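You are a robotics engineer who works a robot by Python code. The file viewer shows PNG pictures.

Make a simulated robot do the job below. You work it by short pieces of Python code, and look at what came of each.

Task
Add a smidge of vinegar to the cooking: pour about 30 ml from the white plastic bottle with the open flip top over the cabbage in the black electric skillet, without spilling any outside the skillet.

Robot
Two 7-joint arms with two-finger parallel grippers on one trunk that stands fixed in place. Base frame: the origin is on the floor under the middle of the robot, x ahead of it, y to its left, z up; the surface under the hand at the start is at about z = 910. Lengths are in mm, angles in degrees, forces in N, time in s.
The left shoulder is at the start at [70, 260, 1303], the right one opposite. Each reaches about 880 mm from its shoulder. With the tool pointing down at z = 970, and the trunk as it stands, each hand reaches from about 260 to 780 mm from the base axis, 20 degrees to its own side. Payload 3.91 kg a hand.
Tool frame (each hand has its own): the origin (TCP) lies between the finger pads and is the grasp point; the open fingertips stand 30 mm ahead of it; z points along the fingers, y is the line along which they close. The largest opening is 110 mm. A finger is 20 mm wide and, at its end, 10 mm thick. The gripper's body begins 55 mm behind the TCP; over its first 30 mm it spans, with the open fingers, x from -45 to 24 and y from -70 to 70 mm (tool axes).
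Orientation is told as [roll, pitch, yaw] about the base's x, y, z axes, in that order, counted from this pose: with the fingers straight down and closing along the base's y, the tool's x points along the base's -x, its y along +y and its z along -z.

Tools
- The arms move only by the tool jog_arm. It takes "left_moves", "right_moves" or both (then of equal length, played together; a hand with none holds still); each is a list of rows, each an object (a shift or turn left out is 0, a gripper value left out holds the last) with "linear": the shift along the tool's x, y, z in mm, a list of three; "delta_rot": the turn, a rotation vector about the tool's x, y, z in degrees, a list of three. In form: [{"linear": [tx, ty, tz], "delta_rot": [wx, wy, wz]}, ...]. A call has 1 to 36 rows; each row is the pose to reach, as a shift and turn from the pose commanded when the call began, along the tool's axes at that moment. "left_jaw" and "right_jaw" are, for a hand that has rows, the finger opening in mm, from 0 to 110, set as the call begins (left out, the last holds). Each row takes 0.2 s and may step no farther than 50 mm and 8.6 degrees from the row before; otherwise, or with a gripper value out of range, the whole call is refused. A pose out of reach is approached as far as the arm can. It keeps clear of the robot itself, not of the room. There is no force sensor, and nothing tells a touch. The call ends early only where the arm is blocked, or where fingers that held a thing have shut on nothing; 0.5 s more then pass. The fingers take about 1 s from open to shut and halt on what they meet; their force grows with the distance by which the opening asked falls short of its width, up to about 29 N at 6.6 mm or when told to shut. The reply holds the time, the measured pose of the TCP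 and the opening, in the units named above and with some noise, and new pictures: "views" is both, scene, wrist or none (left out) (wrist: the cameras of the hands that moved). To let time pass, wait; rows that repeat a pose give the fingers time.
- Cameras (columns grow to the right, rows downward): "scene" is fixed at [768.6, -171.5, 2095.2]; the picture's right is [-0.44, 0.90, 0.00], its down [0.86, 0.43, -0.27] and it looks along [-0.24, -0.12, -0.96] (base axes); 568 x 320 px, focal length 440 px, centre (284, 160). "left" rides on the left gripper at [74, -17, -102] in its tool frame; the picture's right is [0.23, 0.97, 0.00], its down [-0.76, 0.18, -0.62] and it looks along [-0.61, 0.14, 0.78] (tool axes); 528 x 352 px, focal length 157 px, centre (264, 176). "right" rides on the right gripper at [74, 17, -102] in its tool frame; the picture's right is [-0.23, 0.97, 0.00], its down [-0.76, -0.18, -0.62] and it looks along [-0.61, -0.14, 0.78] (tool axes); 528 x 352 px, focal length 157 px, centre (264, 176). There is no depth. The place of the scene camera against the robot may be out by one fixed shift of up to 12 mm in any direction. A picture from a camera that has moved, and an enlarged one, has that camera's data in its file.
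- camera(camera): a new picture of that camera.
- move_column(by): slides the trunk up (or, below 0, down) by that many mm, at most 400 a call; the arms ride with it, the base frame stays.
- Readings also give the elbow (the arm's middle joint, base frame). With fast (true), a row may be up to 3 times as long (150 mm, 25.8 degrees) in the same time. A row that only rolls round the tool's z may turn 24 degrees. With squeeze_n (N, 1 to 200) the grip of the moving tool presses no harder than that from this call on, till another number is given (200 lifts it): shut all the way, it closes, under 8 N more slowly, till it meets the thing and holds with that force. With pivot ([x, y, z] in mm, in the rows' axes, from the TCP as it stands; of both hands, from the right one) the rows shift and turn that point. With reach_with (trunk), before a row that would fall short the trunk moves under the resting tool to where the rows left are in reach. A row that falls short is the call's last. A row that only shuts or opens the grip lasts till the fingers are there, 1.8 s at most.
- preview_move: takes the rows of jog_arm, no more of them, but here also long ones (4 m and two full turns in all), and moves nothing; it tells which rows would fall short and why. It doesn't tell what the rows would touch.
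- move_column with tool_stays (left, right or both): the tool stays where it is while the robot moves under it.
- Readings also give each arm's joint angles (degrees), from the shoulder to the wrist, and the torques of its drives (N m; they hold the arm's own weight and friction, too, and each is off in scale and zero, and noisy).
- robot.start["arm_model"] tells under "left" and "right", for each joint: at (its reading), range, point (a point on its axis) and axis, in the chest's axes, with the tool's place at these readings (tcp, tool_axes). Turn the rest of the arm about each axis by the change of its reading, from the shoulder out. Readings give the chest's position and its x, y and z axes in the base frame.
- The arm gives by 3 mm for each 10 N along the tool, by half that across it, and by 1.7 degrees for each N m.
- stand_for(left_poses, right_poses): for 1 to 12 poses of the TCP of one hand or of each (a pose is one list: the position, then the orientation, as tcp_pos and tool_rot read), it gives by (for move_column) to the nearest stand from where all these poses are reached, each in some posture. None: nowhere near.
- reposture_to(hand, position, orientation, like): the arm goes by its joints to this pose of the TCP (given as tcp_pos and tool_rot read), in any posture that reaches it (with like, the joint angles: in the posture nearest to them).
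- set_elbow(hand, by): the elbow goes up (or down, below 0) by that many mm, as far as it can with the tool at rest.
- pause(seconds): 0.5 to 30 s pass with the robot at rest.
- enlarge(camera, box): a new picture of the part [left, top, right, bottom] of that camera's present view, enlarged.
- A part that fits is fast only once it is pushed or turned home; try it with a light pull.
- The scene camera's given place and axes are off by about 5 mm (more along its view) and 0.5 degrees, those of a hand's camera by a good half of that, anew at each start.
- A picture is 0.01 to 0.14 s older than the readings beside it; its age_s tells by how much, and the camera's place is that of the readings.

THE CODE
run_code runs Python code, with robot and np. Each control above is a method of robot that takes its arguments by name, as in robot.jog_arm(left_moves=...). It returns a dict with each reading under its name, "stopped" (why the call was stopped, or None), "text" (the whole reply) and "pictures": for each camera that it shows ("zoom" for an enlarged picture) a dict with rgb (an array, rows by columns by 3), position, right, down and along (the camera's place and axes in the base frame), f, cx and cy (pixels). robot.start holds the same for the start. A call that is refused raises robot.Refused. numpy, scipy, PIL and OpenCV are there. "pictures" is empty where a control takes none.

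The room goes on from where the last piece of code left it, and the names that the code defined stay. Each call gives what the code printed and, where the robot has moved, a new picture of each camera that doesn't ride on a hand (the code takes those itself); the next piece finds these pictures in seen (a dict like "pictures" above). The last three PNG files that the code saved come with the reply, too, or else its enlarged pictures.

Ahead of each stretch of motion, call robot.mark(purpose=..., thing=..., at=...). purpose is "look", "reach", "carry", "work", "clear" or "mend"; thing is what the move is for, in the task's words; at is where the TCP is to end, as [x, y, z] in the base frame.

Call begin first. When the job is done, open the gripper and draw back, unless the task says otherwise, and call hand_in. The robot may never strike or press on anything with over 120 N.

Request:
begin()

```text
The code runs in /workdir/runs/start0.
clock: 0.0
left_tcp_pos: [438.8, 402.3, 1299.4]
left_tool_rot: [0.0, 0.1, 0.0]
left_width: 110.2
left_joint angles: [-18.6, 142.9, 26.5, 109.4, -66.7, 44.6, 140.7]
left_joint torques: [12.72, 10.2, 5.6, -3.92, 0.19, 0.2, -0.17]
left_elbow: [193.3, 474.8, 1586.4]
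right_tcp_pos: [381.2, -452.3, 1319.9]
right_tool_rot: [0.0, 0.0, 0.0]
right_width: 109.9
right_joint angles: [-6.1, 138.7, 17.6, 113.5, -72.4, 46.4, 131.8]
right_joint torques: [9.22, 10.31, 3.98, -4.49, -0.1, -0.06, -0.02]
right_elbow: [128.5, -504.1, 1590.3]
trunk travel left (down, up): [-813.0, 127.0]
chest position: [1.2, -0.1, 1303.3]
chest axes: [[1.0, 0.0002, -0.0001], [-0.0002, 1.0, 0.0], [0.0001, 0.0, 1.0]]
at 0 s; pictures: scene
```

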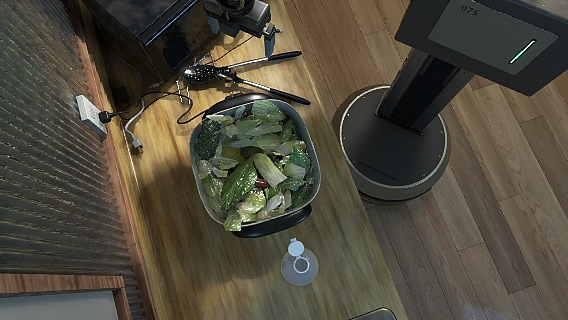

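```python
from PIL import Image
import json
print({k:(v if k not in('pictures',) else None) for k,v in robot.start.items()})
def save(p,name,s=1):
    im=Image.fromarray(np.asarray(p['rgb']).astype(np.uint8))
    if s!=1: im=im.resize((int(im.width*s),int(im.height*s)),Image.LANCZOS)
    im.save(name)
r=robot.enlarge(camera='scene',box=[260,225,340,300]); z1=r['pictures']['zoom']; save(z1,'z1.png')
print({k:v for k,v in z1.items() if k!='rgb'}, z1['rgb'].shape)
rl=robot.camera(camera='left'); L0=rl['pictures']['left']; save(L0,'l0.png',2)
rr=robot.camera(camera='right'); R0=rr['pictures']['right']; save(R0,'r0.png',2)
```

```text
{'stopped': None, 'text': 'clock: 0.0\nleft_tcp_pos: [438.8, 402.3, 1299.4]\nleft_tool_rot: [0.0, 0.1, 0.0]\nleft_width: 110.2\nleft_joint angles: [-18.6, 142.9, 26.5, 109.4, -66.7, 44.6, 140.7]\nleft_joint torques: [12.72, 10.2, 5.6, -3.92, 0.19, 0.2, -0.17]\nleft_elbow: [193.3, 474.8, 1586.4]\nright_tcp_pos: [381.2, -452.3, 1319.9]\nright_tool_rot: [0.0, 0.0, 0.0]\nright_width: 109.9\nright_joint angles: [-6.1, 138.7, 17.6, 113.5, -72.4, 46.4, 131.8]\nright_joint torques: [9.22, 10.31, 3.98, -4.49, -0.1, -0.06, -0.02]\nright_elbow: [128.5, -504.1, 1590.3]\ntrunk travel left (down, up): [-813.0, 127.0]\nchest position: [1.2, -0.1, 1303.3]\nchest axes: [[1.0, 0.0002, -0.0001], [-0.0002, 1.0, 0.0], [0.0001, 0.0, 1.0]]', 'clock': 0.0, 'left_tcp_pos': [438.8, 402.3, 1299.4], 'left_tool_rot': [0.0, 0.1, 0.0], 'left_width': 110.2, 'left_joint angles': [-18.6, 142.9, 26.5, 109.4, -66.7, 44.6, 140.7], 'left_joint torques': [12.72, 10.2, 5.6, -3.92, 0.19, 0.2, -0.17], 'left_elbow': [193.3, 474.8, 1586.4], 'right_tcp_pos': [381.2, -452.3, 1319.9], 'right_tool_rot': [0.0, 0.0, 0.0], 'right_width': 109.9, 'right_joint angles': [-6.1, 138.7, 17.6, 113.5, -72.4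, 46.4, 131.8], 'right_joint torques': [9.22, 10.31, 3.98, -4.49, -0.1, -0.06, -0.02], 'right_elbow': [128.5, -504.1, 1590.3], 'trunk travel left (down, up)': [-813.0, 127.0], 'chest position': [1.2, -0.1, 1303.3], 'chest axes': [[1.0, 0.0002, -0.0001], [-0.0002, 1.0, 0.0], [0.0001, 0.0, 1.0]], 'pictures': None, 'arm_model': {'left': {'at': [-18.64, 142.89, 26.46, 109.44, -66.74, 44.6, 140.74], 'range': [[-66.0, 170.0], [-23.0, 147.0], [-147.0, 147.0], [2.0, 144.0], [-84.0, 84.0], [-115.0, 115.0], [-172.0, 172.0]], 'point': [[69.8, 187.8, 0.1], [69.8, 260.2, 0.1], [98.8, 328.7, 85.9], [195.2, 477.5, 285.0], [397.1, 367.1, 241.6], [439.2, 401.6, 186.4], [439.2, 401.5, 131.4]], 'axis': [[0.0, -1.0, 0.0], [0.9476, 0.0, -0.3195], [-0.2548, -0.6034, -0.7557], [0.2496, 0.7139, -0.6542], [-0.5512, -0.4507, -0.7022], [-0.6329, 0.7742, -0.0001], [-0.0001, 0.0001, 1.0]], 'slides': [False, False, False, False, False, False, False], 'tcp': [439.3, 401.5, -3.6], 'tool_axes': [[-1.0, 0.0, -0.0001], [0.0, 1.0, -0.0001], [0.0001, -0.0001, -1.0]]}, 'right': {'at': [-6.08, 138.72, 17.61, 113.52, -72.37, 46.4, 131.79], 'range': [[-66.0, 170.0], [-23.0, 147.0], [-147.0, 147.0], [2.0, 144.0], [-84.0, 84.0], [-115.0, 115.0], [-172.0, 172.0]], 'point': [[69.8, -187.8, 0.1], [69.8, -260.1, 0.1], [78.9, -335.0, 84.9], [130.0, -502.7, 285.9], [343.0, -409.2, 259.9], [380.5, -451.0, 206.5], [380.5, -451.0, 151.5]], 'axis': [[0.0, -1.0, 0.0], [-0.9944, 0.0, 0.1058], [0.0795, -0.6597, 0.7473], [-0.2343, 0.7163, 0.6572], [0.4595, -0.5141, 0.7242], [0.7455, 0.6665, 0.0001], [0.0002, 0.0, -1.0]], 'slides': [False, False, False, False, False, False, False], 'tcp': [380.5, -451.0, 16.5], 'tool_axes': [[-1.0, -0.0001, -0.0002], [-0.0001, 1.0, 0.0], [0.0002, 0.0, -1.0]]}}}
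{'position': array([ 768.6, -171.5, 2095.2]), 'right': array([-0.4436,  0.8962,  0.    ]), 'down': array([ 0.8624,  0.4269, -0.2721]), 'along': array([-0.2439, -0.1207, -0.9623]), 'f': 1875.6, 'cx': 215.7, 'cy': -277.3, 'age_s': 0.047} (320, 568, 3)
at 0 s; pictures: z1.png, l0.png, r0.png
```

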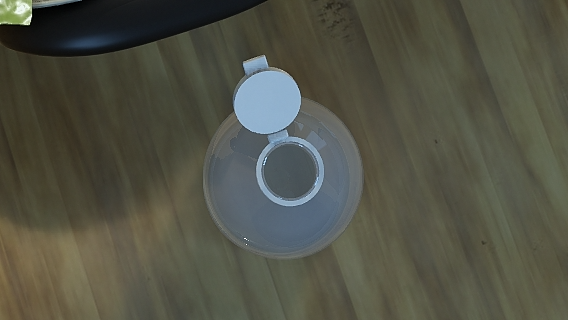

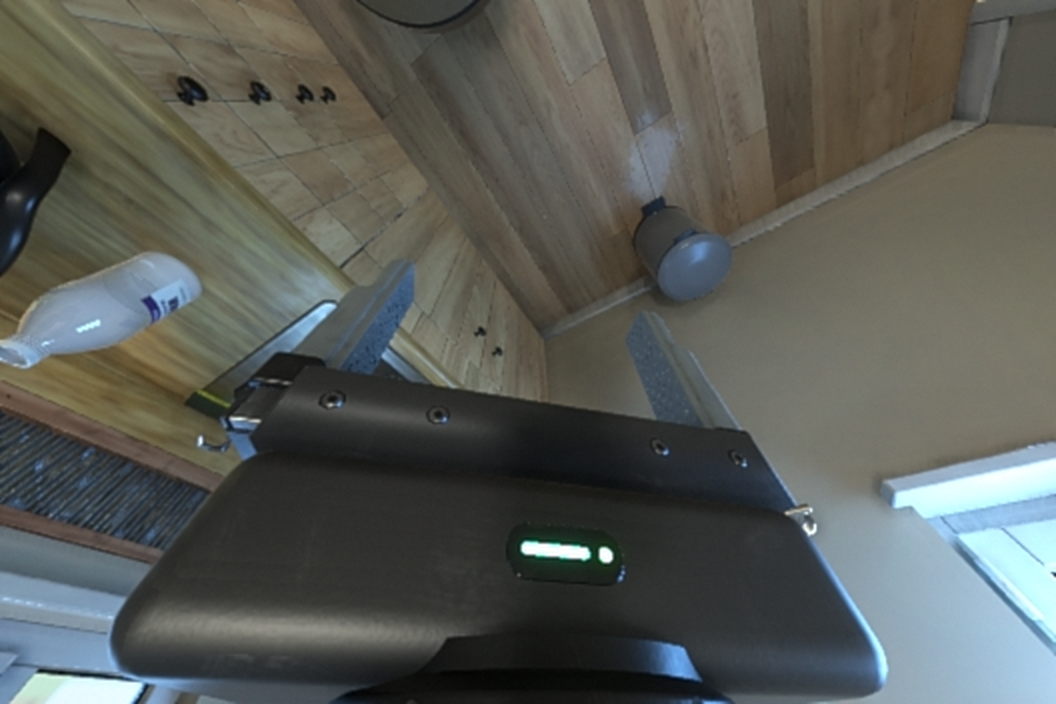

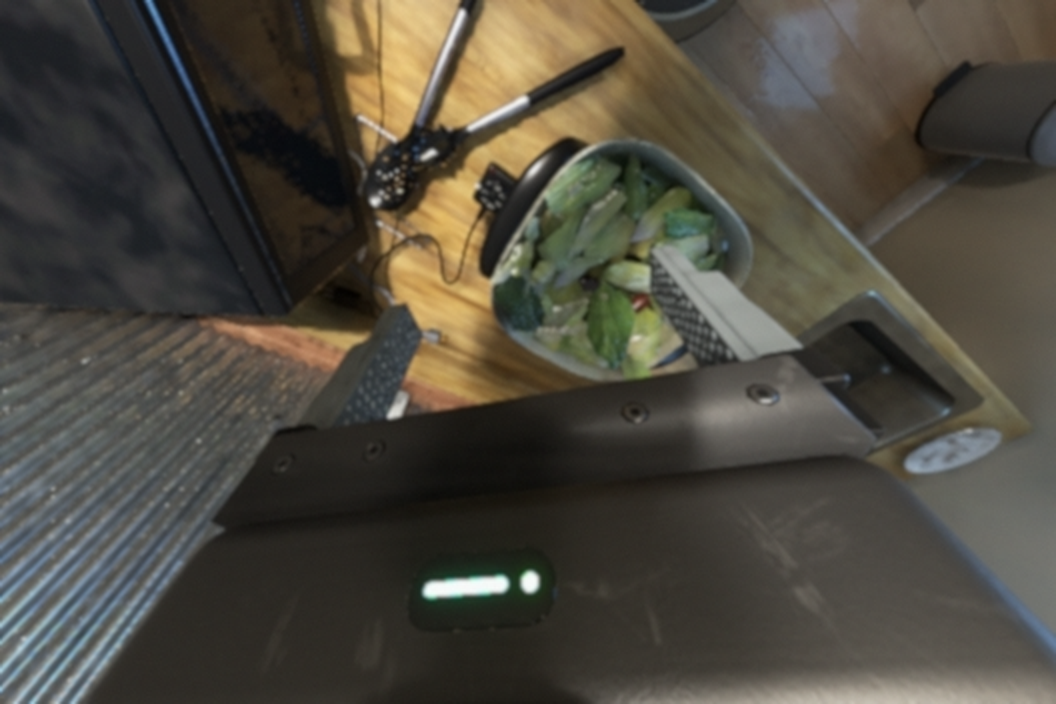

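```python
def ray(p,u,v):
    d=np.array(p['along'])+np.array(p['right'])*(u-p['cx'])/p['f']+np.array(p['down'])*(v-p['cy'])/p['f']
    return np.array(p['position'],float), d/np.linalg.norm(d)
def atz(p,u,v,z):
    o,d=ray(p,u,v); return o+d*(z-o[2])/d[2]
def proj(p,X):
    X=np.asarray(X,float)-p['position']
    zz=X@p['along']
    return np.stack([p['cx']+p['f']*(X@p['right'])/zz,p['cy']+p['f']*(X@p['down'])/zz],-1)
def tri(*rs):
    A=np.zeros((3,3));b=np.zeros(3)
    for o,d in rs:
        M=np.eye(3)-np.outer(d,d);A+=M;b+=M@o
    X=np.linalg.solve(A,b)
    return X,[float(np.linalg.norm(np.cross(X-o,d))) for o,d in rs]
S0=robot.camera(camera='scene')['pictures']['scene']; save(S0,'s0.png',2.5)
zl=robot.enlarge(camera='left',box=[0,110,120,200])['pictures']['zoom']; save(zl,'zl.png',2)
zs=robot.enlarge(camera='scene',box=[170,80,340,245])['pictures']['zoom']; save(zs,'zs.png',2)
print({k:v for k,v in zl.items() if k!='rgb'}, zl['rgb'].shape)
print({k:v for k,v in zs.items() if k!='rgb'}, zs['rgb'].shape)
for z in (910,1000,1100,1150): print(z,atz(z1,290,171,z),atz(z1,283,178,z))
```

```text
{'position': array([ 364.5,  385.1, 1402.3]), 'right': array([-2.258e-01,  9.742e-01,  3.000e-04]), 'down': array([0.7627, 0.1766, 0.6223]), 'along': array([ 0.6062,  0.1407, -0.7828]), 'f': 613.8, 'cx': 1032.5, 'cy': 258.1, 'age_s': 0.027} (352, 528, 3)
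{'position': array([ 768.6, -171.5, 2095.2]), 'right': array([-0.4436,  0.8962,  0.    ]), 'down': array([ 0.8624,  0.4269, -0.2721]), 'along': array([-0.2439, -0.1207, -0.9623]), 'f': 852.6, 'cx': 340.2, 'cy': 155.2, 'age_s': 0.047} (320, 568, 3)
910 [ 704.75094563 -152.07421965  910.        ] [ 710.431598   -154.11203988  910.        ]
1000 [ 709.59942259 -153.54934641 1000.        ] [ 714.84870582 -155.4324216  1000.        ]
1100 [ 714.98661922 -155.18837614 1100.        ] [ 719.75660339 -156.89951239 1100.        ]
1150 [ 717.68021753 -156.007891   1150.        ] [ 722.21055217 -157.63305779 1150.        ]
at 0 s; pictures: s0.png, zl.png, zs.png
```

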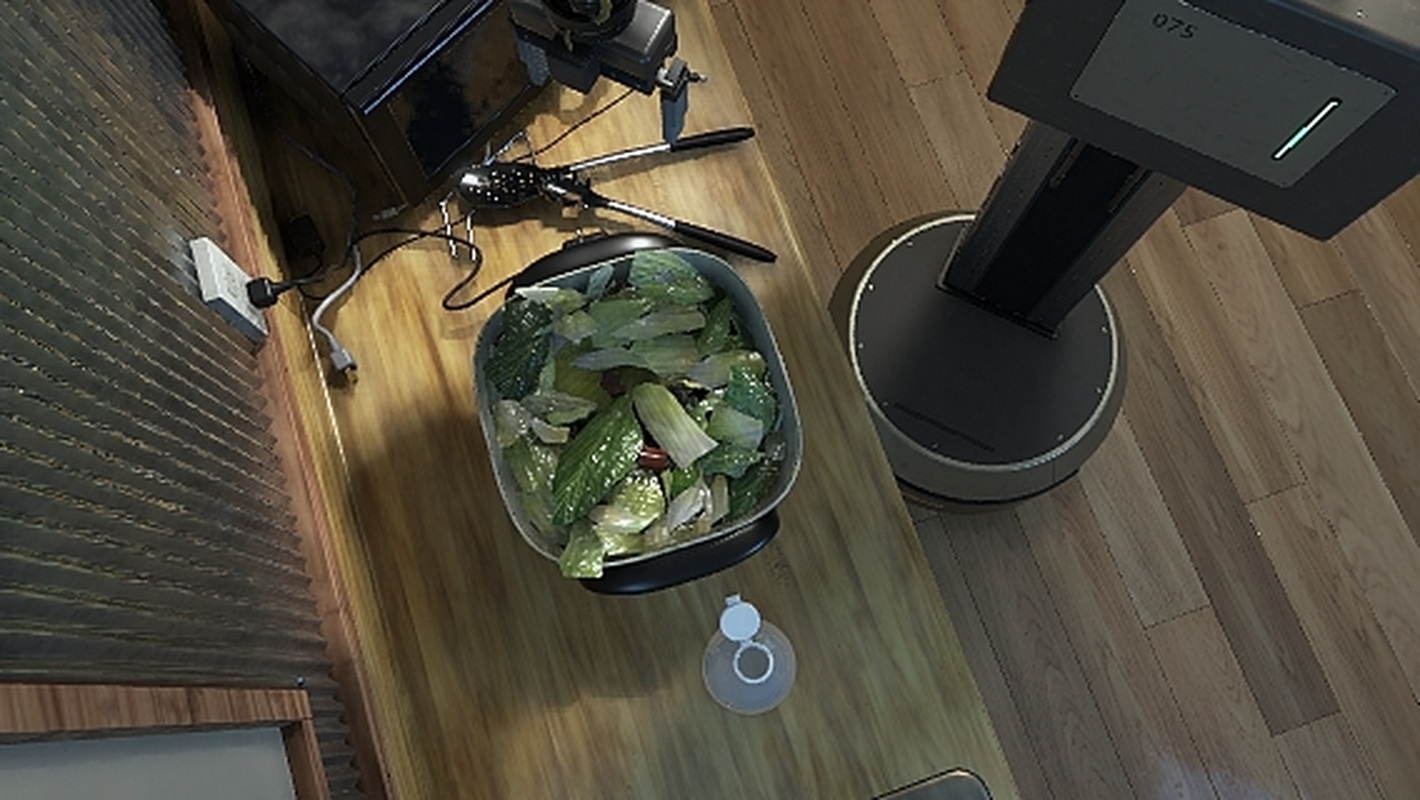

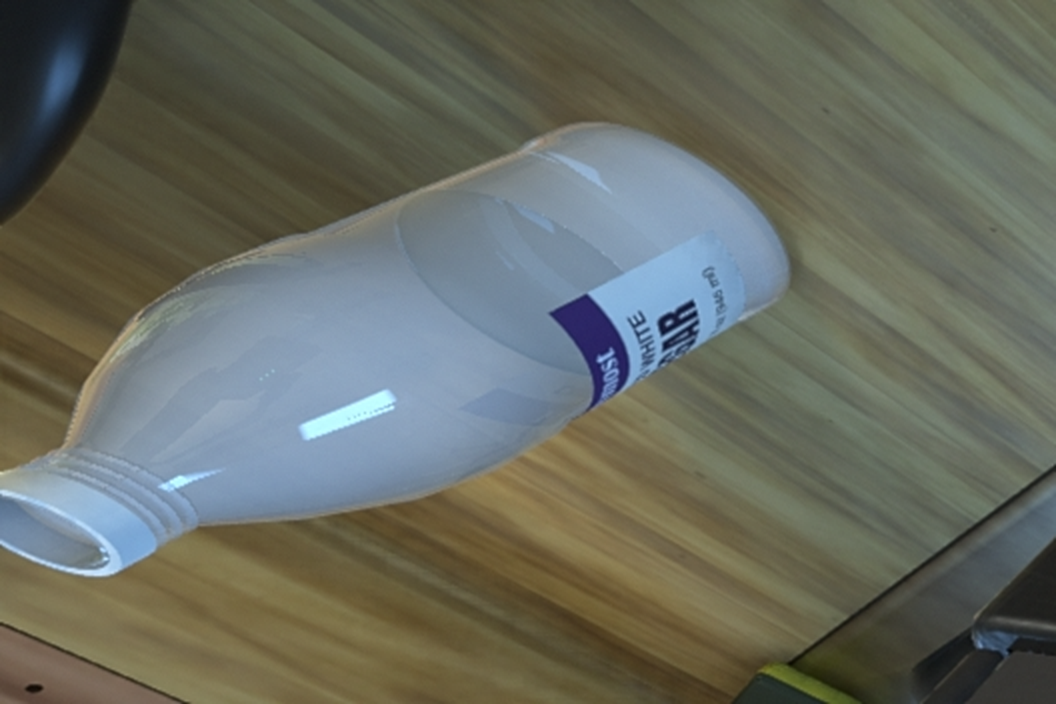

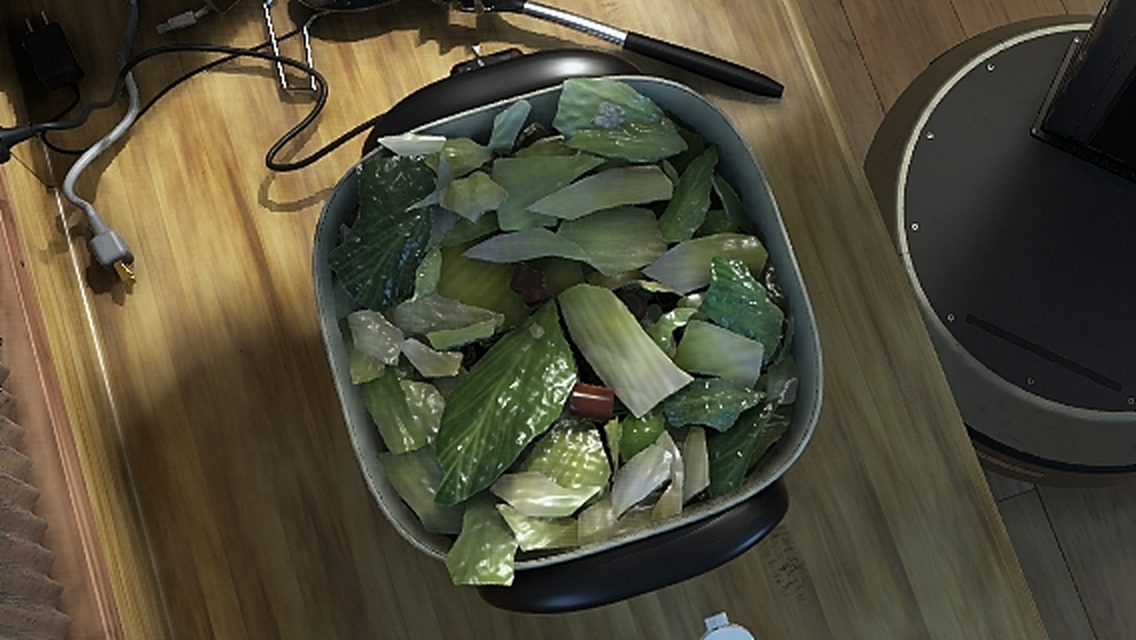

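```python
X,e=tri(ray(zl,45/2,533/2),ray(z1,290.5,171)); print(X,e)
za=robot.enlarge(camera='left',box=[0,138,66,186])['pictures']['zoom']; save(za,'za.png',2)
zb=robot.enlarge(camera='left',box=[40,120,106,170])['pictures']['zoom']; save(zb,'zb.png',2)
zc=robot.enlarge(camera='scene',box=[272,235,326,289])['pictures']['zoom']; save(zc,'zc.png',2)
for z in (za,zb,zc): print({k:v for k,v in z.items() if k in('f','cx','cy')})
```

```text
[ 720.79583808 -151.87697453 1119.33970774] [5.944615154605676, 5.94461515460585]
{'f': 1150.9, 'cx': 1936.0, 'cy': 278.7}
{'f': 1104.9, 'cx': 1608.6, 'cy': 394.2}
{'f': 2605.0, 'cx': 195.1, 'cy': -444.4}
at 0 s; pictures: za.png, zb.png, zc.png
```

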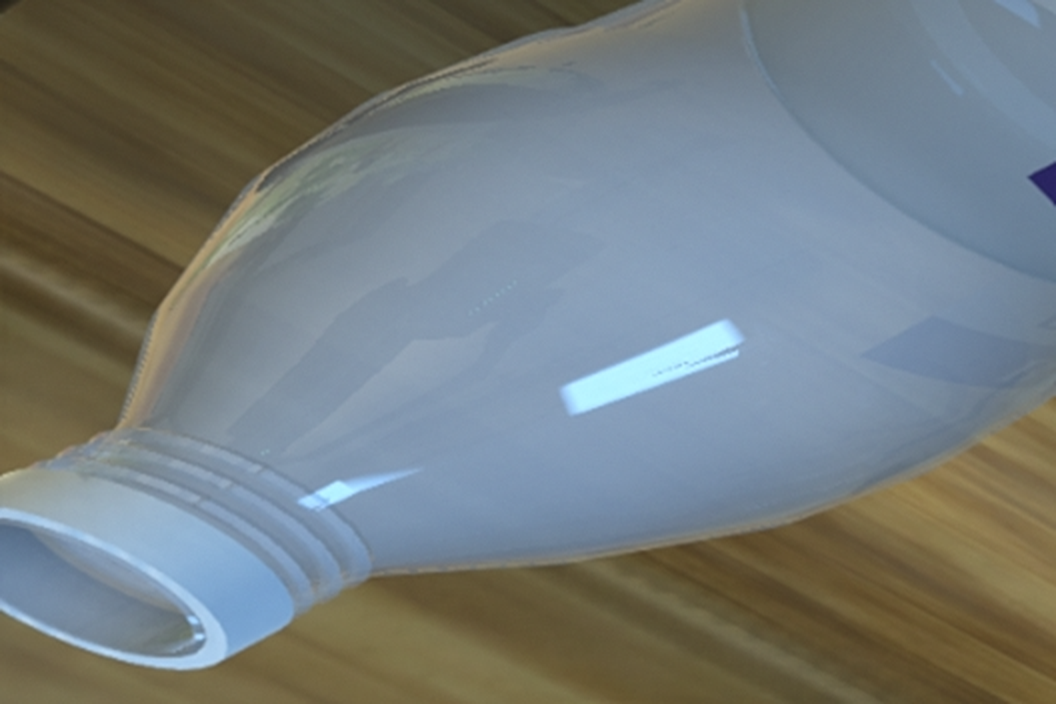

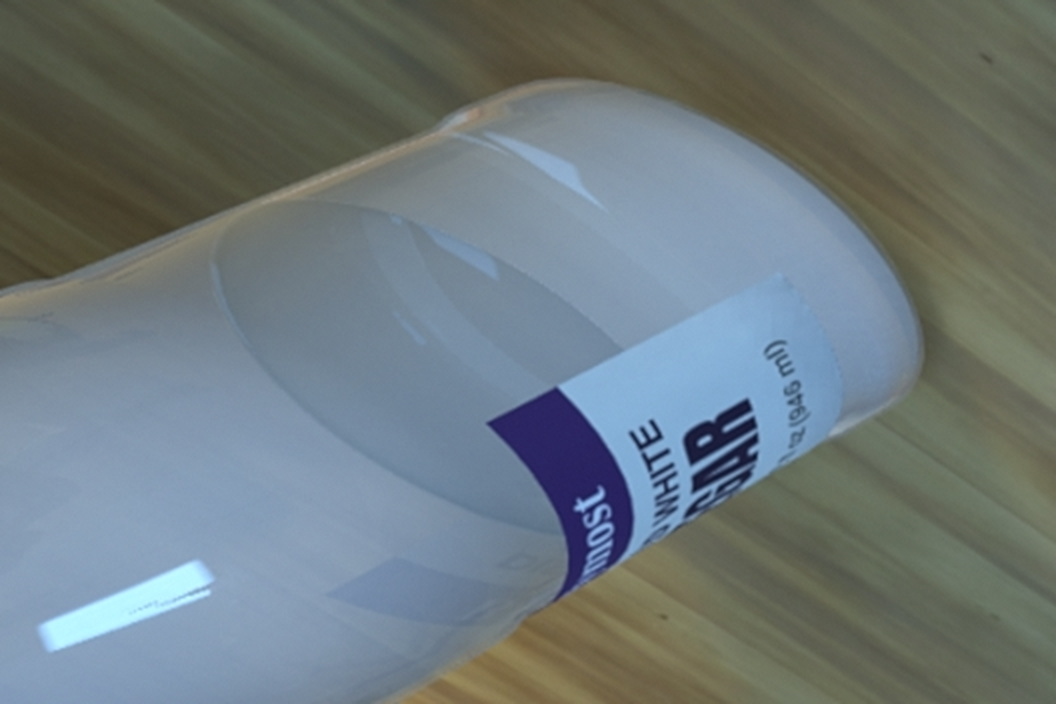

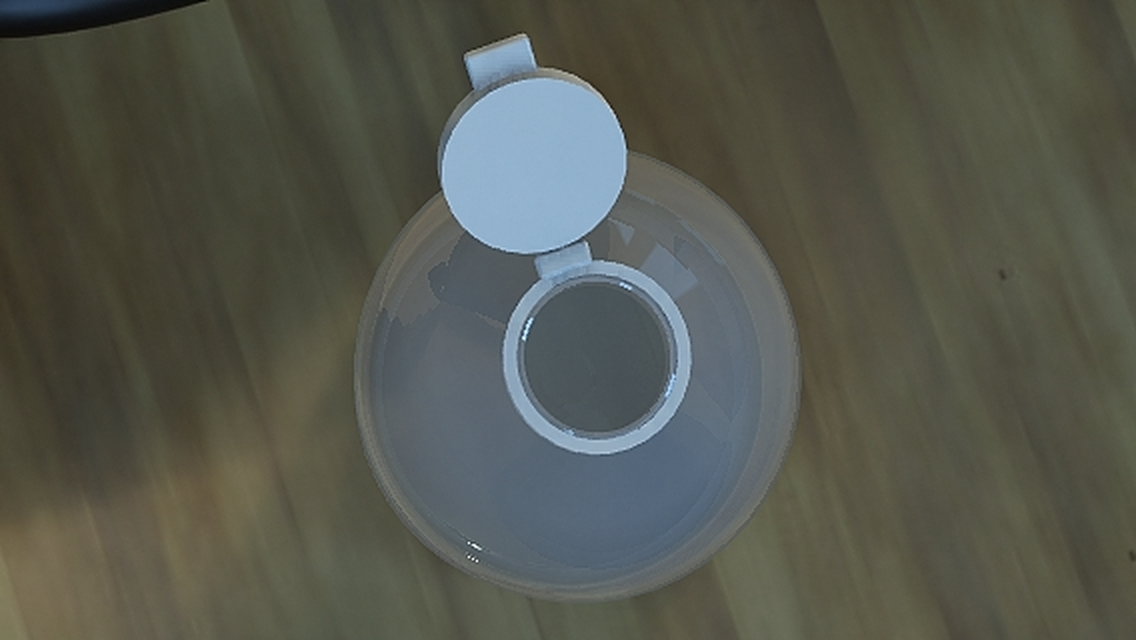

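```python
import cv2
for n,(u,v,z) in dict(edge0=(283,0,910),edge1=(408,320,910),wall0=(98,90,910),wall1=(160,320,910),sk=(255,163,1020),sink=(388,310,910),lid=(296,248,1130)).items(): print(n,atz(S0,u,v,z).round())
def virt(p,target,f,W,H,level=False):
    o=np.array(p['position'],float); a=np.array(target,float)-o
    d0=a/np.linalg.norm(a)
    if level: a[2]=0
    a/=np.linalg.norm(a)
    r=np.cross(a,[0,0,1.]); r/=np.linalg.norm(r); d=np.cross(a,r)
    q=dict(position=o,right=r,down=d,along=a,f=f,cx=W/2,cy=H/2-f*(d0@d)/(d0@a))
    return warp(p,q,W,H)
def warp(p,q,W,H):
    q=dict(q)
    u,v=np.meshgrid(np.arange(W)+.5,np.arange(H)+.5)
    D=q['along']+((u-q['cx'])/q['f'])[...,None]*q['right']+((v-q['cy'])/q['f'])[...,None]*q['down']
    uv=proj(p,q['position']+D*100)-.5
    q['rgb']=cv2.remap(np.asarray(p['rgb']).astype(np.uint8),uv[...,0].astype(np.float32),uv[...,1].astype(np.float32),cv2.INTER_CUBIC)
    h,w=p['rgb'].shape[:2]
    q['valid']=(uv[...,0]>1)&(uv[...,0]<w-2)&(uv[...,1]>1)&(uv[...,1]<h-2)
    return q
def mosaic(ps,target,f,W,H,level=False):
    q=virt(ps[0],target,f,W,H,level)
    for p in ps[1:]:
        q2=warp(p,q,W,H); q['rgb'][q2['valid']]=q2['rgb'][q2['valid']]
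    return q
V0=mosaic([zl,za,zb],[720,-152,1015],2200,600,1000,True); save(V0,'v0.png')
zr=robot.enlarge(camera='right',box=[225,55,395,200])['pictures']['zoom']; save(zr,'zr.png',2)
print({k:v for k,v in V0.items() if k not in('rgb','valid')})
```

```text
edge0 [   4. -553.  910.]
edge1 [707. 150. 910.]
wall0 [ 519. -904.  910.]
wall1 [ 986. -415.  910.]
sk [ 536. -369. 1020.]
sink [707.  95. 910.]
lid [ 689. -182. 1130.]
{'position': array([ 364.5,  385.1, 1402.3]), 'right': array([-0.83388492, -0.55193835,  0.        ]), 'down': array([ 0., -0., -1.]), 'along': array([ 0.55193835, -0.83388492,  0.        ]), 'f': 2200, 'cx': 300.0, 'cy': np.float64(-822.8821137446894)}
at 0 s; pictures: v0.png, zr.png
```

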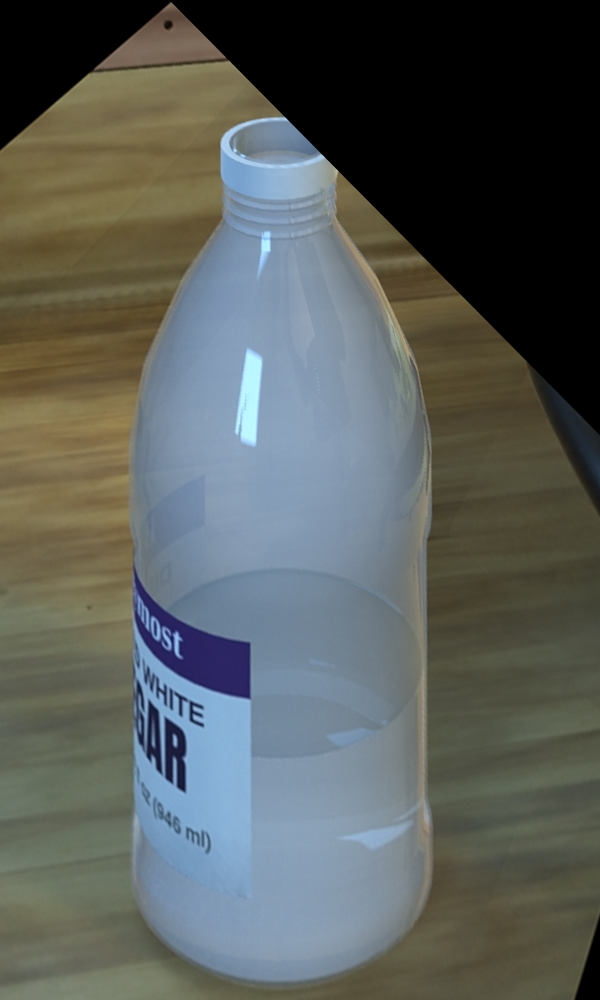

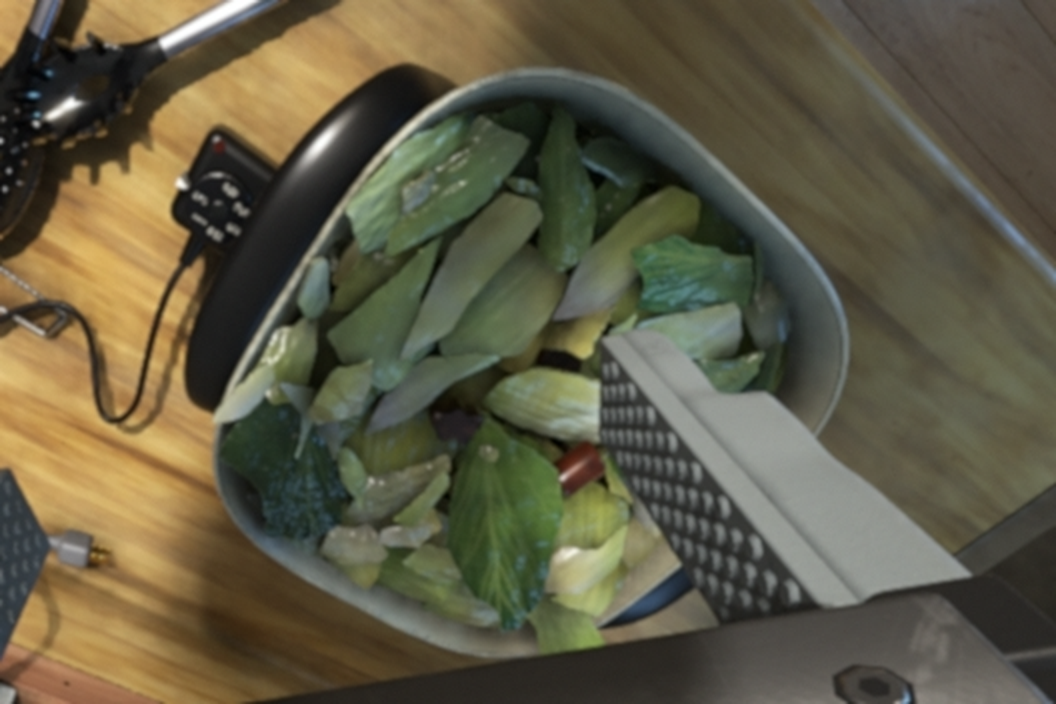

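```python
pairs={'leafspot':((537,331),(488,453)),'leaftip':((437,503),(512,630)),'whitetip':((378,141),(216,420)),'greytip':((463,256),(369,430)),'purpletip':((643,271),(553,318)),'greencorner':((713,258),(632,251)),'stripe':((527,208),(402,357)),'topleaf':((566,80),(347,210)),'sausage':((612,390),(590,443)),'pale':((762,344),(736,304))}
for n,(a,b) in pairs.items():
    X,e=tri(ray(zs,a[0]/2,a[1]/2),ray(zr,b[0]/2,b[1]/2)); print(n,X.round(),np.round(e,1))
# top view ortho map at z=1020
def ortho(p,z,x0,x1,y0,y1,s=2):
    xs=np.arange(x1,x0,-1/s); ys=np.arange(y1,y0,-1/s)
    Y,Xx=np.meshgrid(ys,xs)
    uv=proj(p,np.stack([Xx,Y,np.full_like(Y,z)],-1))-.5
    im=cv2.remap(np.asarray(p['rgb']).astype(np.uint8),uv[...,0].astype(np.float32),uv[...,1].astype(np.float32),cv2.INTER_CUBIC)
    for x in range(int(np.ceil(x0/100)*100),x1,100):
        cv2.line(im,(0,int((x1-x)*s)),(im.shape[1],int((x1-x)*s)),(255,255,0),1); cv2.putText(im,str(x),(2,int((x1-x)*s)-2),0,.5,(255,255,0))
    for y in range(int(np.ceil(y0/100)*100),y1,100):
        cv2.line(im,(int((y1-y)*s),0),(int((y1-y)*s),im.shape[0]),(255,255,0),1); cv2.putText(im,str(y),(int((y1-y)*s)+2,12),0,.5,(255,255,0))
    return im
a=ortho(S0,1010,250,850,-650,0,1.3); b=ortho(zr,1010,250,850,-650,0,1.3)
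Image.fromarray(np.hstack([a,b])).save('o.png')
V1=mosaic([zl,za,zb],[724,-149,1070],4400,800,1000,True); save(V1,'v1.png')
V2=mosaic([zl,za,zb],[724,-149,950],4400,800,1100,True); save(V2,'v2.png')
```

```text
leafspot [ 548. -382. 1016.] [3.7 3.7]
leaftip [ 678. -381. 1034.] [5.2 5.2]
whitetip [ 483. -532. 1031.] [5.2 5.2]
greytip [ 522. -450. 1006.] [5.2 5.2]
purpletip [ 478. -339. 1008.] [3.7 3.7]
greencorner [ 450. -301. 1014.] [4. 4.]
stripe [ 476. -425. 1020.] [5.3 5.3]
topleaf [ 391. -439. 1044.] [4.3 4.3]
sausage [ 560. -320. 1009.] [4.1 4.1]
pale [ 489. -246. 1015.] [3.6 3.6]
at 0 s; pictures: o.png, v1.png, v2.png
```

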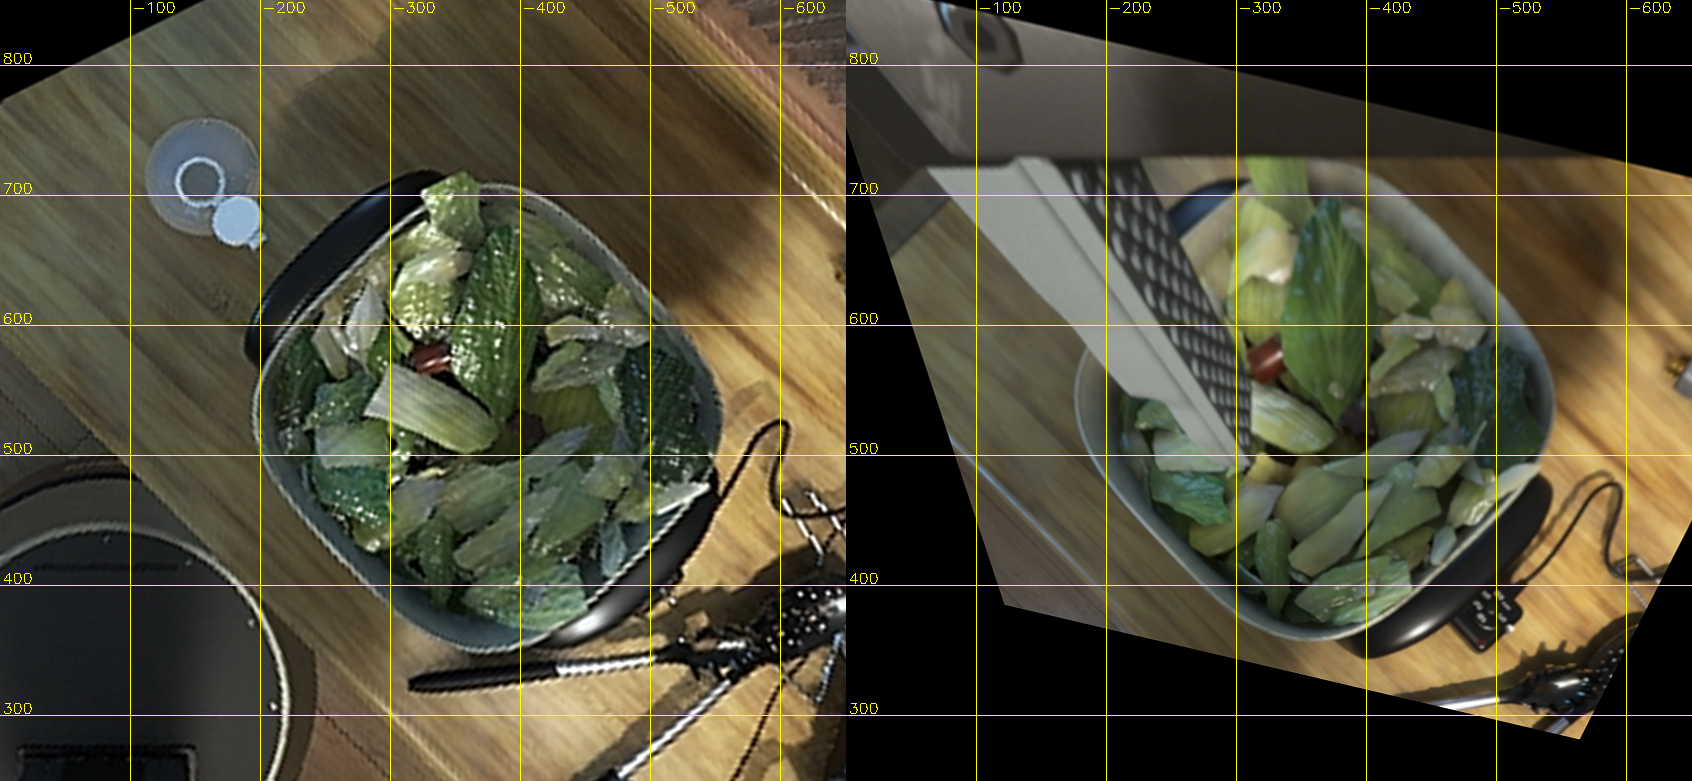

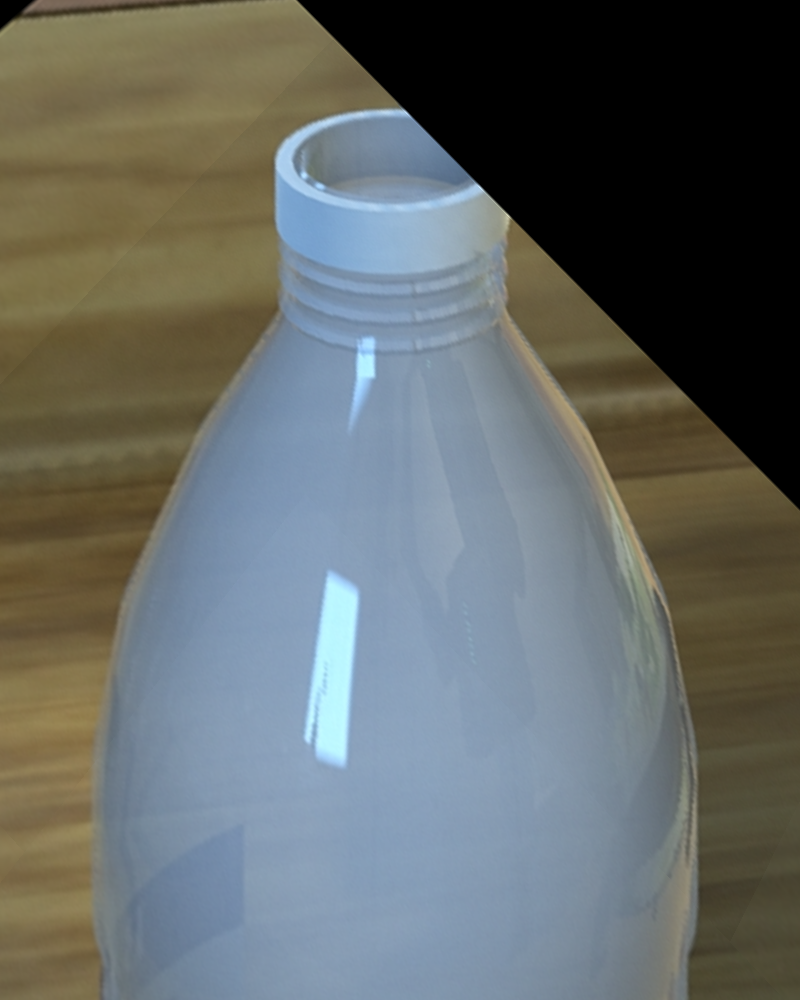

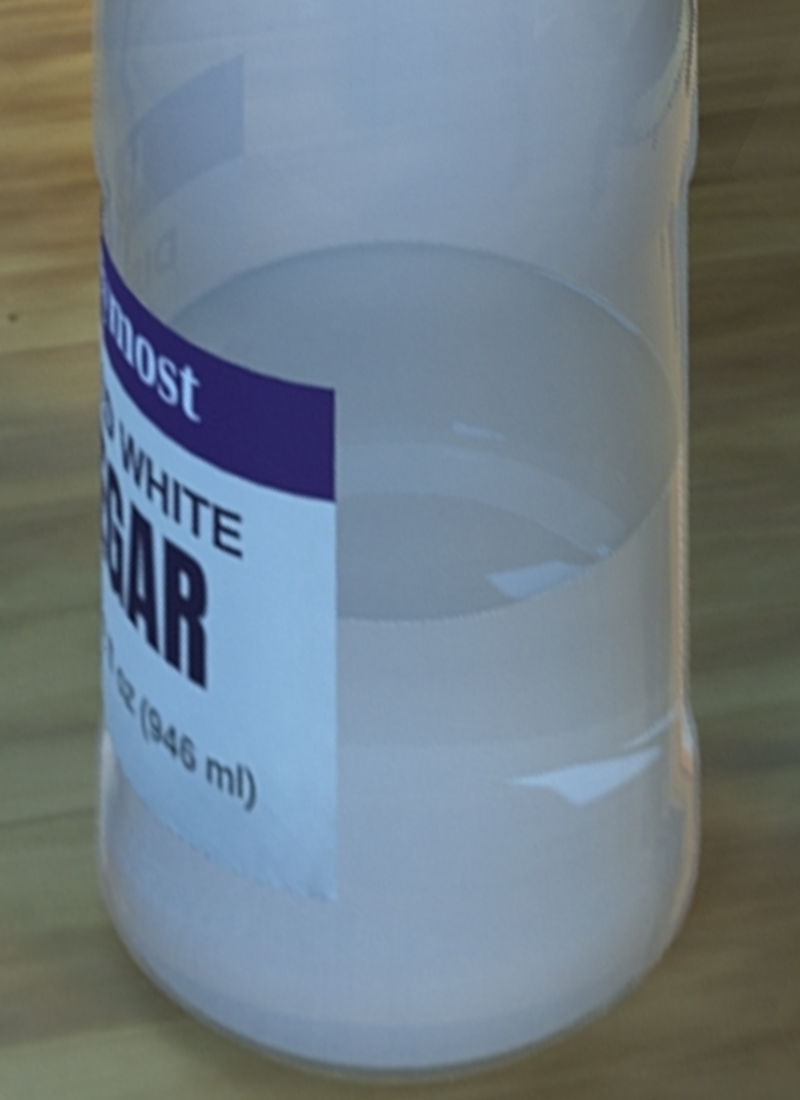

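```python
from scipy.spatial.transform import Rotation as Rot, Slerp
from scipy.optimize import least_squares
AM=robot.start['arm_model']
RD=np.diag([-1.,1,-1])
def rpy2R(r): return Rot.from_euler('xyz',r,degrees=True).as_matrix()@RD
def R2rpy(R): return Rot.from_matrix(R@RD).as_euler('xyz',degrees=True)
def rv(ax,deg): ax=np.array(ax,float); return Rot.from_rotvec(ax/np.linalg.norm(ax)*np.radians(deg)).as_matrix()
CH=np.array([1.2,-0.1,1303.3])
def fk(h,q,chest=None,allp=False):
    chest=CH if chest is None else chest
    m=AM[h];R=np.eye(3);t=np.zeros(3);pts=[]
    for i in range(7):
        p=np.array(m['point'][i]); pts.append(R@p+t+chest)
        Ri=rv(m['axis'][i],q[i]-m['at'][i]); t=t+R@(p-Ri@p); R=R@Ri
    P=R@np.array(m['tcp'])+t+chest; Rt=R@np.array(m['tool_axes']).T
    return (P,Rt,np.array(pts)) if allp else (P,Rt)
def ik(h,P,R,q0,chest=None,w=0.01):
    rg=np.array(AM[h]['range']); q0=np.clip(q0,rg[:,0]+3.1,rg[:,1]-3.1)
    def f(q):
        p,r=fk(h,q,chest); return np.r_[p-P,Rot.from_matrix(r@R.T).as_rotvec()*300,w*(q-q0)]
    s=least_squares(f,q0,bounds=(rg[:,0]+3,rg[:,1]-3),max_nfev=60)
    return s.x,np.linalg.norm(s.fun[:6])
def side(az,pitch,camup=True):
    a=np.radians(az);p=np.radians(pitch)
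    z=np.array([np.cos(a)*np.cos(p),np.sin(a)*np.cos(p),-np.sin(p)])
    x=np.array([np.cos(a)*np.sin(p),np.sin(a)*np.sin(p),np.cos(p)])*(1 if camup else -1)
    return np.c_[x,np.cross(z,x),z]
def hv(az): return np.array([np.cos(np.radians(az)),np.sin(np.radians(az)),0])
B=np.array([722,-147,910.])
print(atz(zc,597/2,357/2,1120),atz(zc,497/2,44/2,1120))
d=atz(zc,497/2,44/2,1120)-atz(zc,597/2,357/2,1120); print(np.degrees(np.arctan2(d[1],d[0])))
def follow(h,poses,q,chest=None):
    out=[]
    for P,R in poses:
        q,e=ik(h,P,R,q,chest); out.append((q,e))
    return out
def interp(P0,R0,P1,R1,n):
    s=Slerp([0,1],Rot.from_matrix([R0,R1]))
    return [(P0+(P1-P0)*t,s(t).as_matrix()) for t in np.linspace(0,1,n+1)[1:]]
np.set_printoptions(suppress=True,linewidth=170,precision=2)
for h in ('left','right'):
  q0=np.array(AM[h]['at']);P0,R0_=fk(h,q0)
  for az in (-20,-45):
    for up in (False,True):
        Rg=side(az,10,up);Pg=B+[0,0,80]
        o=follow(h,interp(P0,R0_,Pg,side(az,10,False),6),q0)
        q=o[-1][0].copy()
        if up: q[6]+= -180 if q[6]>0 else 180
        q,e=ik(h,Pg,Rg,q)
        print(h,az,up,q.round(),round(e,1),fk(h,q,allp=True)[2][3].round())
```

```text
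[ 716.11428015 -155.40886212 1120.        ] [ 673.5036579  -196.47903027 1120.        ]
-136.0546213719291
left -20 False [-63. 144.  45. 120.   3. -34. 118.] 366.1 [ 365.  465. 1429.]
left -20 True [-63. 144.  45. 120.   3. -34. -62.] 366.1 [ 365.  465. 1429.]
left -45 False [-63. 144.  43. 117.  10. -19. 107.] 346.1 [ 365.  466. 1428.]
left -45 True [-63. 144.  43. 117.  10. -19. -73.] 346.0 [ 365.  466. 1428.]
right -20 False [-63. 144.  33. 117.  -8. -60. 146.] 239.2 [ 364. -469. 1424.]
right -20 True [-63. 144.  33. 117.  -8. -60. -34.] 239.2 [ 364. -469. 1424.]
right -45 False [-63. 144.  36. 115. -28. -61. 169.] 303.8 [ 365. -468. 1425.]
right -45 True [-63. 144.  36. 115. -28. -61. -11.] 303.9 [ 365. -468. 1425.]
at 0 s; pictures: none, as the robot has not moved
```

```python
rng=np.random.default_rng(0)
def sols(h,P,R,chest=None,n=24):
    rg=np.array(AM[h]['range']);res=[]
    for i in range(n):
        q,e=ik(h,P,R,rg[:,0]+(rg[:,1]-rg[:,0])*rng.uniform(.1,.9,7),chest,w=0.005)
        if e<1: res.append(q)
    return sorted(res,key=lambda q:q[1])
import time;t=time.time()
for h,az in (('right',-20),('right',-40),('left',-45)):
  for up in (False,True):
    print(h,az,up)
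    for q in sols(h,B+[0,0,80],side(az,15,up),n=10): print('  ',q.round(),fk(h,q,allp=True)[2][3].round())
print(time.time()-t)
```

```text
right -20 False
   [ 27. -20. -12.  74.  45. -19. -20.] [ 261. -125. 1004.]
   [ 27. -20. -12.  74.  45. -19. -20.] [ 261. -125. 1004.]
   [ 28. -16. -19.  73.  48. -22. -15.] [ 268. -144. 1000.]
   [ 32.  -8. -36.  71.  57. -32.  -3.] [ 290. -192. 1001.]
   [  85.   -1. -128.   69.  -63.  -67. -169.] [ 446. -231. 1251.]
   [  85.   -1. -128.   69.  -63.  -67. -169.] [ 446. -231. 1251.]
   [  85.   -1. -128.   69.  -63.  -67. -169.] [ 446. -231. 1251.]
   [ 39.   1. -56.  69.  63. -45.  12.] [ 322. -241. 1019.]
   [ 50.   9. -81.  69.  65. -63.  33.] [ 363. -286. 1062.]
right -20 True
   [ 27. -20. -12.  74.  45. -19. 160.] [ 261. -125. 1004.]
   [  38.    0.  -55.   69.   63.  -44. -169.] [ 319. -238. 1017.]
   [  81.    5. -117.   72.  -55.  -75.   -6.] [ 443. -269. 1230.]
   [  44.    5.  -70.   68.   65.  -55. -157.] [ 344. -267. 1040.]
   [  78.   10. -111.   75.  -40.  -80.  -25.] [ 438. -298. 1212.]
   [  77.   11. -110.   76.  -35.  -81.  -31.] [ 436. -305. 1208.]
   [  68.   15. -109.   77.   29.  -81.  -93.] [ 413. -330. 1154.]
   [  70.   15. -109.   78.   16.  -82.  -80.] [ 418. -332. 1168.]
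right -40 False
   [ 44. -20. -33.  40.  75. -24.   6.] [ 333. -115. 1070.]
   [ 44. -20. -33.  40.  75. -24.   6.] [ 333. -115. 1070.]
   [ 54.  -7. -85.  40.  75. -72.  35.] [ 372. -184. 1085.]
   [ 67.   5. -92.  61. -25. -95. 131.] [ 419. -262. 1152.]
   [ 67.   5. -93.  62. -19. -95. 127.] [ 419. -265. 1151.]
   [ 66.   6. -94.  63. -15. -96. 123.] [ 418. -267. 1150.]
right -40 True
   [  45.  -17.  -43.   39.   77.  -33. -169.] [ 340. -127. 1071.]
   [  74.   -8. -104.   41.  -74.  -77.    3.] [ 426. -179. 1195.]
   [ 67.   3. -90.  58. -40. -94. -36.] [ 422. -250. 1158.]
   [ 67.   4. -90.  59. -37. -95. -38.] [ 421. -252. 1157.]
   [ 66.   6. -93.  62. -17. -96. -56.] [ 418. -266. 1150.]
left -45 False
   [ 40. -20. -12.  50. -21. -20.  -6.] [ 320.  125. 1051.]
   [ 50.  -6. -56.  51.  -8. -11.  38.] [ 369.  195. 1077.]
   [  72.   -4. -117.   51.   15.  -14.   95.] [ 424.  203. 1177.]
   [ 56.  -3. -73.  52.  -2. -10.  54.] [ 388.  209. 1101.]
   [ 60.  -2. -85.  52.   3. -10.  65.] [ 400.  214. 1120.]
   [ 64.  -2. -95.  51.   7. -11.  74.] [ 409.  214. 1138.]
left -45 True
   [  81.  -11. -144.   50.   22.  -21.  -58.] [ 430.  170. 1221.]
   [  75.   -6. -125.   50.   17.  -16.  -77.] [ 428.  195. 1191.]
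   [  68.   -3. -105.   51.   11.  -12.  -96.] [ 417.  211. 1156.]
   [  64.   -2.  -94.   52.    7.  -11. -106.] [ 409.  214. 1137.]
3.0691821575164795
at 0 s; pictures: none, as the robot has not moved
```

```python
AZ=-50;PIT=10;GH=80
Rg=side(AZ,PIT,True); Pg=B+[0,0,GH]-4*Rg[:,2]
Ppre=B-215*hv(AZ)+[0,0,155]
q0=np.array(AM['left']['at'])
def Rbot(th,azp,azb):  # bottle's own direction azb (as it stands) goes down, mouth heads to azp
    return rv(np.cross([0,0,1],hv(azp)),th)@rv([0,0,1],azp-azb)
for seed in ([30,15,-60,95,0,-10,-110],[45,25,-85,95,0,-10,-90]):
    qp,e=ik('left',Ppre,Rg,np.array(seed,float),w=0.05); print('pre',Ppre.round(),qp.round(),e,fk('left',qp,allp=True)[2][3].round())
    for t in np.linspace(0,1,7):
        P,R,pts=fk('left',q0+(qp-q0)*t,allp=True); print('   ',P.round(),R[:,2],pts[3].round())
    qg,e=follow('left',interp(Ppre,Rg,Pg,Rg,5),qp)[-1]; print('grasp',qg.round(),e,fk('left',qg,allp=True)[2][3].round())
    q=qg
    for th,azp,azb,lip in ((0,44,44,(722,-147,1270)),(20,40,50,(620,-250,1275)),(50,35,56,(530,-350,1210)),(85,30,62,(520,-360,1115))):
        Rb=Rbot(th,azp,azb); P=np.array(lip)+Rb@(Pg-(B+[0,0,210])); q,e=ik('left',P,Rb@Rg,q)
        pts=fk('left',q,allp=True)[2]
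        print(th,P.round(),(Rb@Rg)[:,2],q.round(),round(e,1),pts[3].round(),pts[5].round())
print(R2rpy(Rg))
zz=robot.enlarge(camera='scene',box=[180,0,310,70])['pictures']['zoom']; save(zz,'zz.png',2)
```

```text
pre [ 584.   18. 1065.] [  42.   31.  -61.  109.   -9.  -24. -126.] 0.019973452141038652 [ 311.  429. 1063.]
    [ 440.  401. 1300.] [ 0. -0. -1.] [ 196.  477. 1588.]
    [ 448.  487. 1253.] [ 0.25 -0.19 -0.95] [ 133.  570. 1514.]
    [ 465.  516. 1172.] [ 0.46 -0.35 -0.82] [  99.  625. 1404.]
    [ 503.  474. 1088.] [ 0.61 -0.47 -0.64] [ 106.  637. 1279.]
    [ 553.  364. 1031.] [ 0.68 -0.57 -0.46] [ 154.  605. 1168.]
    [ 590.  202. 1024.] [ 0.69 -0.66 -0.3 ] [ 230.  532. 1092.]
    [ 584.   18. 1065.] [ 0.63 -0.75 -0.17] [ 311.  429. 1063.]
grasp [  53.   -3.  -66.   49.   -4.   -0. -135.] 0.0014056305448367577 [ 379.  209. 1087.]
0 [ 719. -144. 1141.] [ 0.63 -0.75 -0.17] [  62.    2.  -60.   68.  -16.  -18. -125.] 0.0 [ 413.  243. 1139.] [ 599.   -1. 1174.]
20 [ 584. -275. 1153.] [ 0.45 -0.88 -0.1 ] [  54.  -10.  -59.   77.  -16.  -23. -115.] 0.0 [ 377.  168. 1099.] [ 498. -107. 1173.]
50 [ 447. -403. 1126.] [ 0.29 -0.95  0.1 ] [ 56. -20. -90.  70.  14. -11. -78.] 16.3 [ 358.  102. 1113.] [ 392. -206. 1110.]
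85 [ 407. -421. 1102.] [ 0.28 -0.89  0.35] [ 42. -20. -89.  69.  22.   4. -60.] 49.1 [ 304.  102. 1049.] [ 354. -201. 1047.]
pre [ 584.   18. 1065.] [  56.   34.  -83.  109.    5.  -24. -119.] 0.03047801006232999 [ 347.  448. 1123.]
    [ 440.  401. 1300.] [ 0. -0. -1.] [ 196.  477. 1588.]
    [ 447.  494. 1254.] [ 0.27 -0.19 -0.94] [ 125.  568. 1518.]
    [ 465.  524. 1173.] [ 0.5  -0.35 -0.8 ] [  90.  624. 1410.]
    [ 508.  476. 1089.] [ 0.64 -0.47 -0.61] [ 105.  638. 1290.]
    [ 563.  357. 1038.] [ 0.71 -0.57 -0.42] [ 166.  609. 1188.]
    [ 598.  192. 1035.] [ 0.7  -0.66 -0.27] [ 255.  543. 1130.]
    [ 584.   18. 1065.] [ 0.63 -0.75 -0.17] [ 347.  448. 1123.]
grasp [  59.   -2.  -83.   49.    5.   -0. -118.] 0.0014111989524689225 [ 395.  217. 1110.]
0 [ 719. -144. 1141.] [ 0.63 -0.75 -0.17] [  70.    5.  -78.   69.   -7.  -15. -110.] 0.0 [ 430.  260. 1181.] [ 599.   -1. 1174.]
20 [ 584. -275. 1153.] [ 0.45 -0.88 -0.1 ] [  63.   -6.  -75.   77.   -7.  -20. -100.] 0.0 [ 407.  188. 1142.] [ 498. -107. 1173.]
50 [ 447. -403. 1126.] [ 0.29 -0.95  0.1 ] [ 56. -20. -90.  70.  14. -11. -78.] 16.3 [ 359.  102. 1113.] [ 392. -206. 1110.]
85 [ 407. -421. 1102.] [ 0.28 -0.89  0.35] [ 42. -20. -89.  69.  22.   4. -60.] 49.1 [ 304.  102. 1049.] [ 354. -201. 1047.]
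[ -0.  80. 130.]
at 0 s; pictures: zz.png
```

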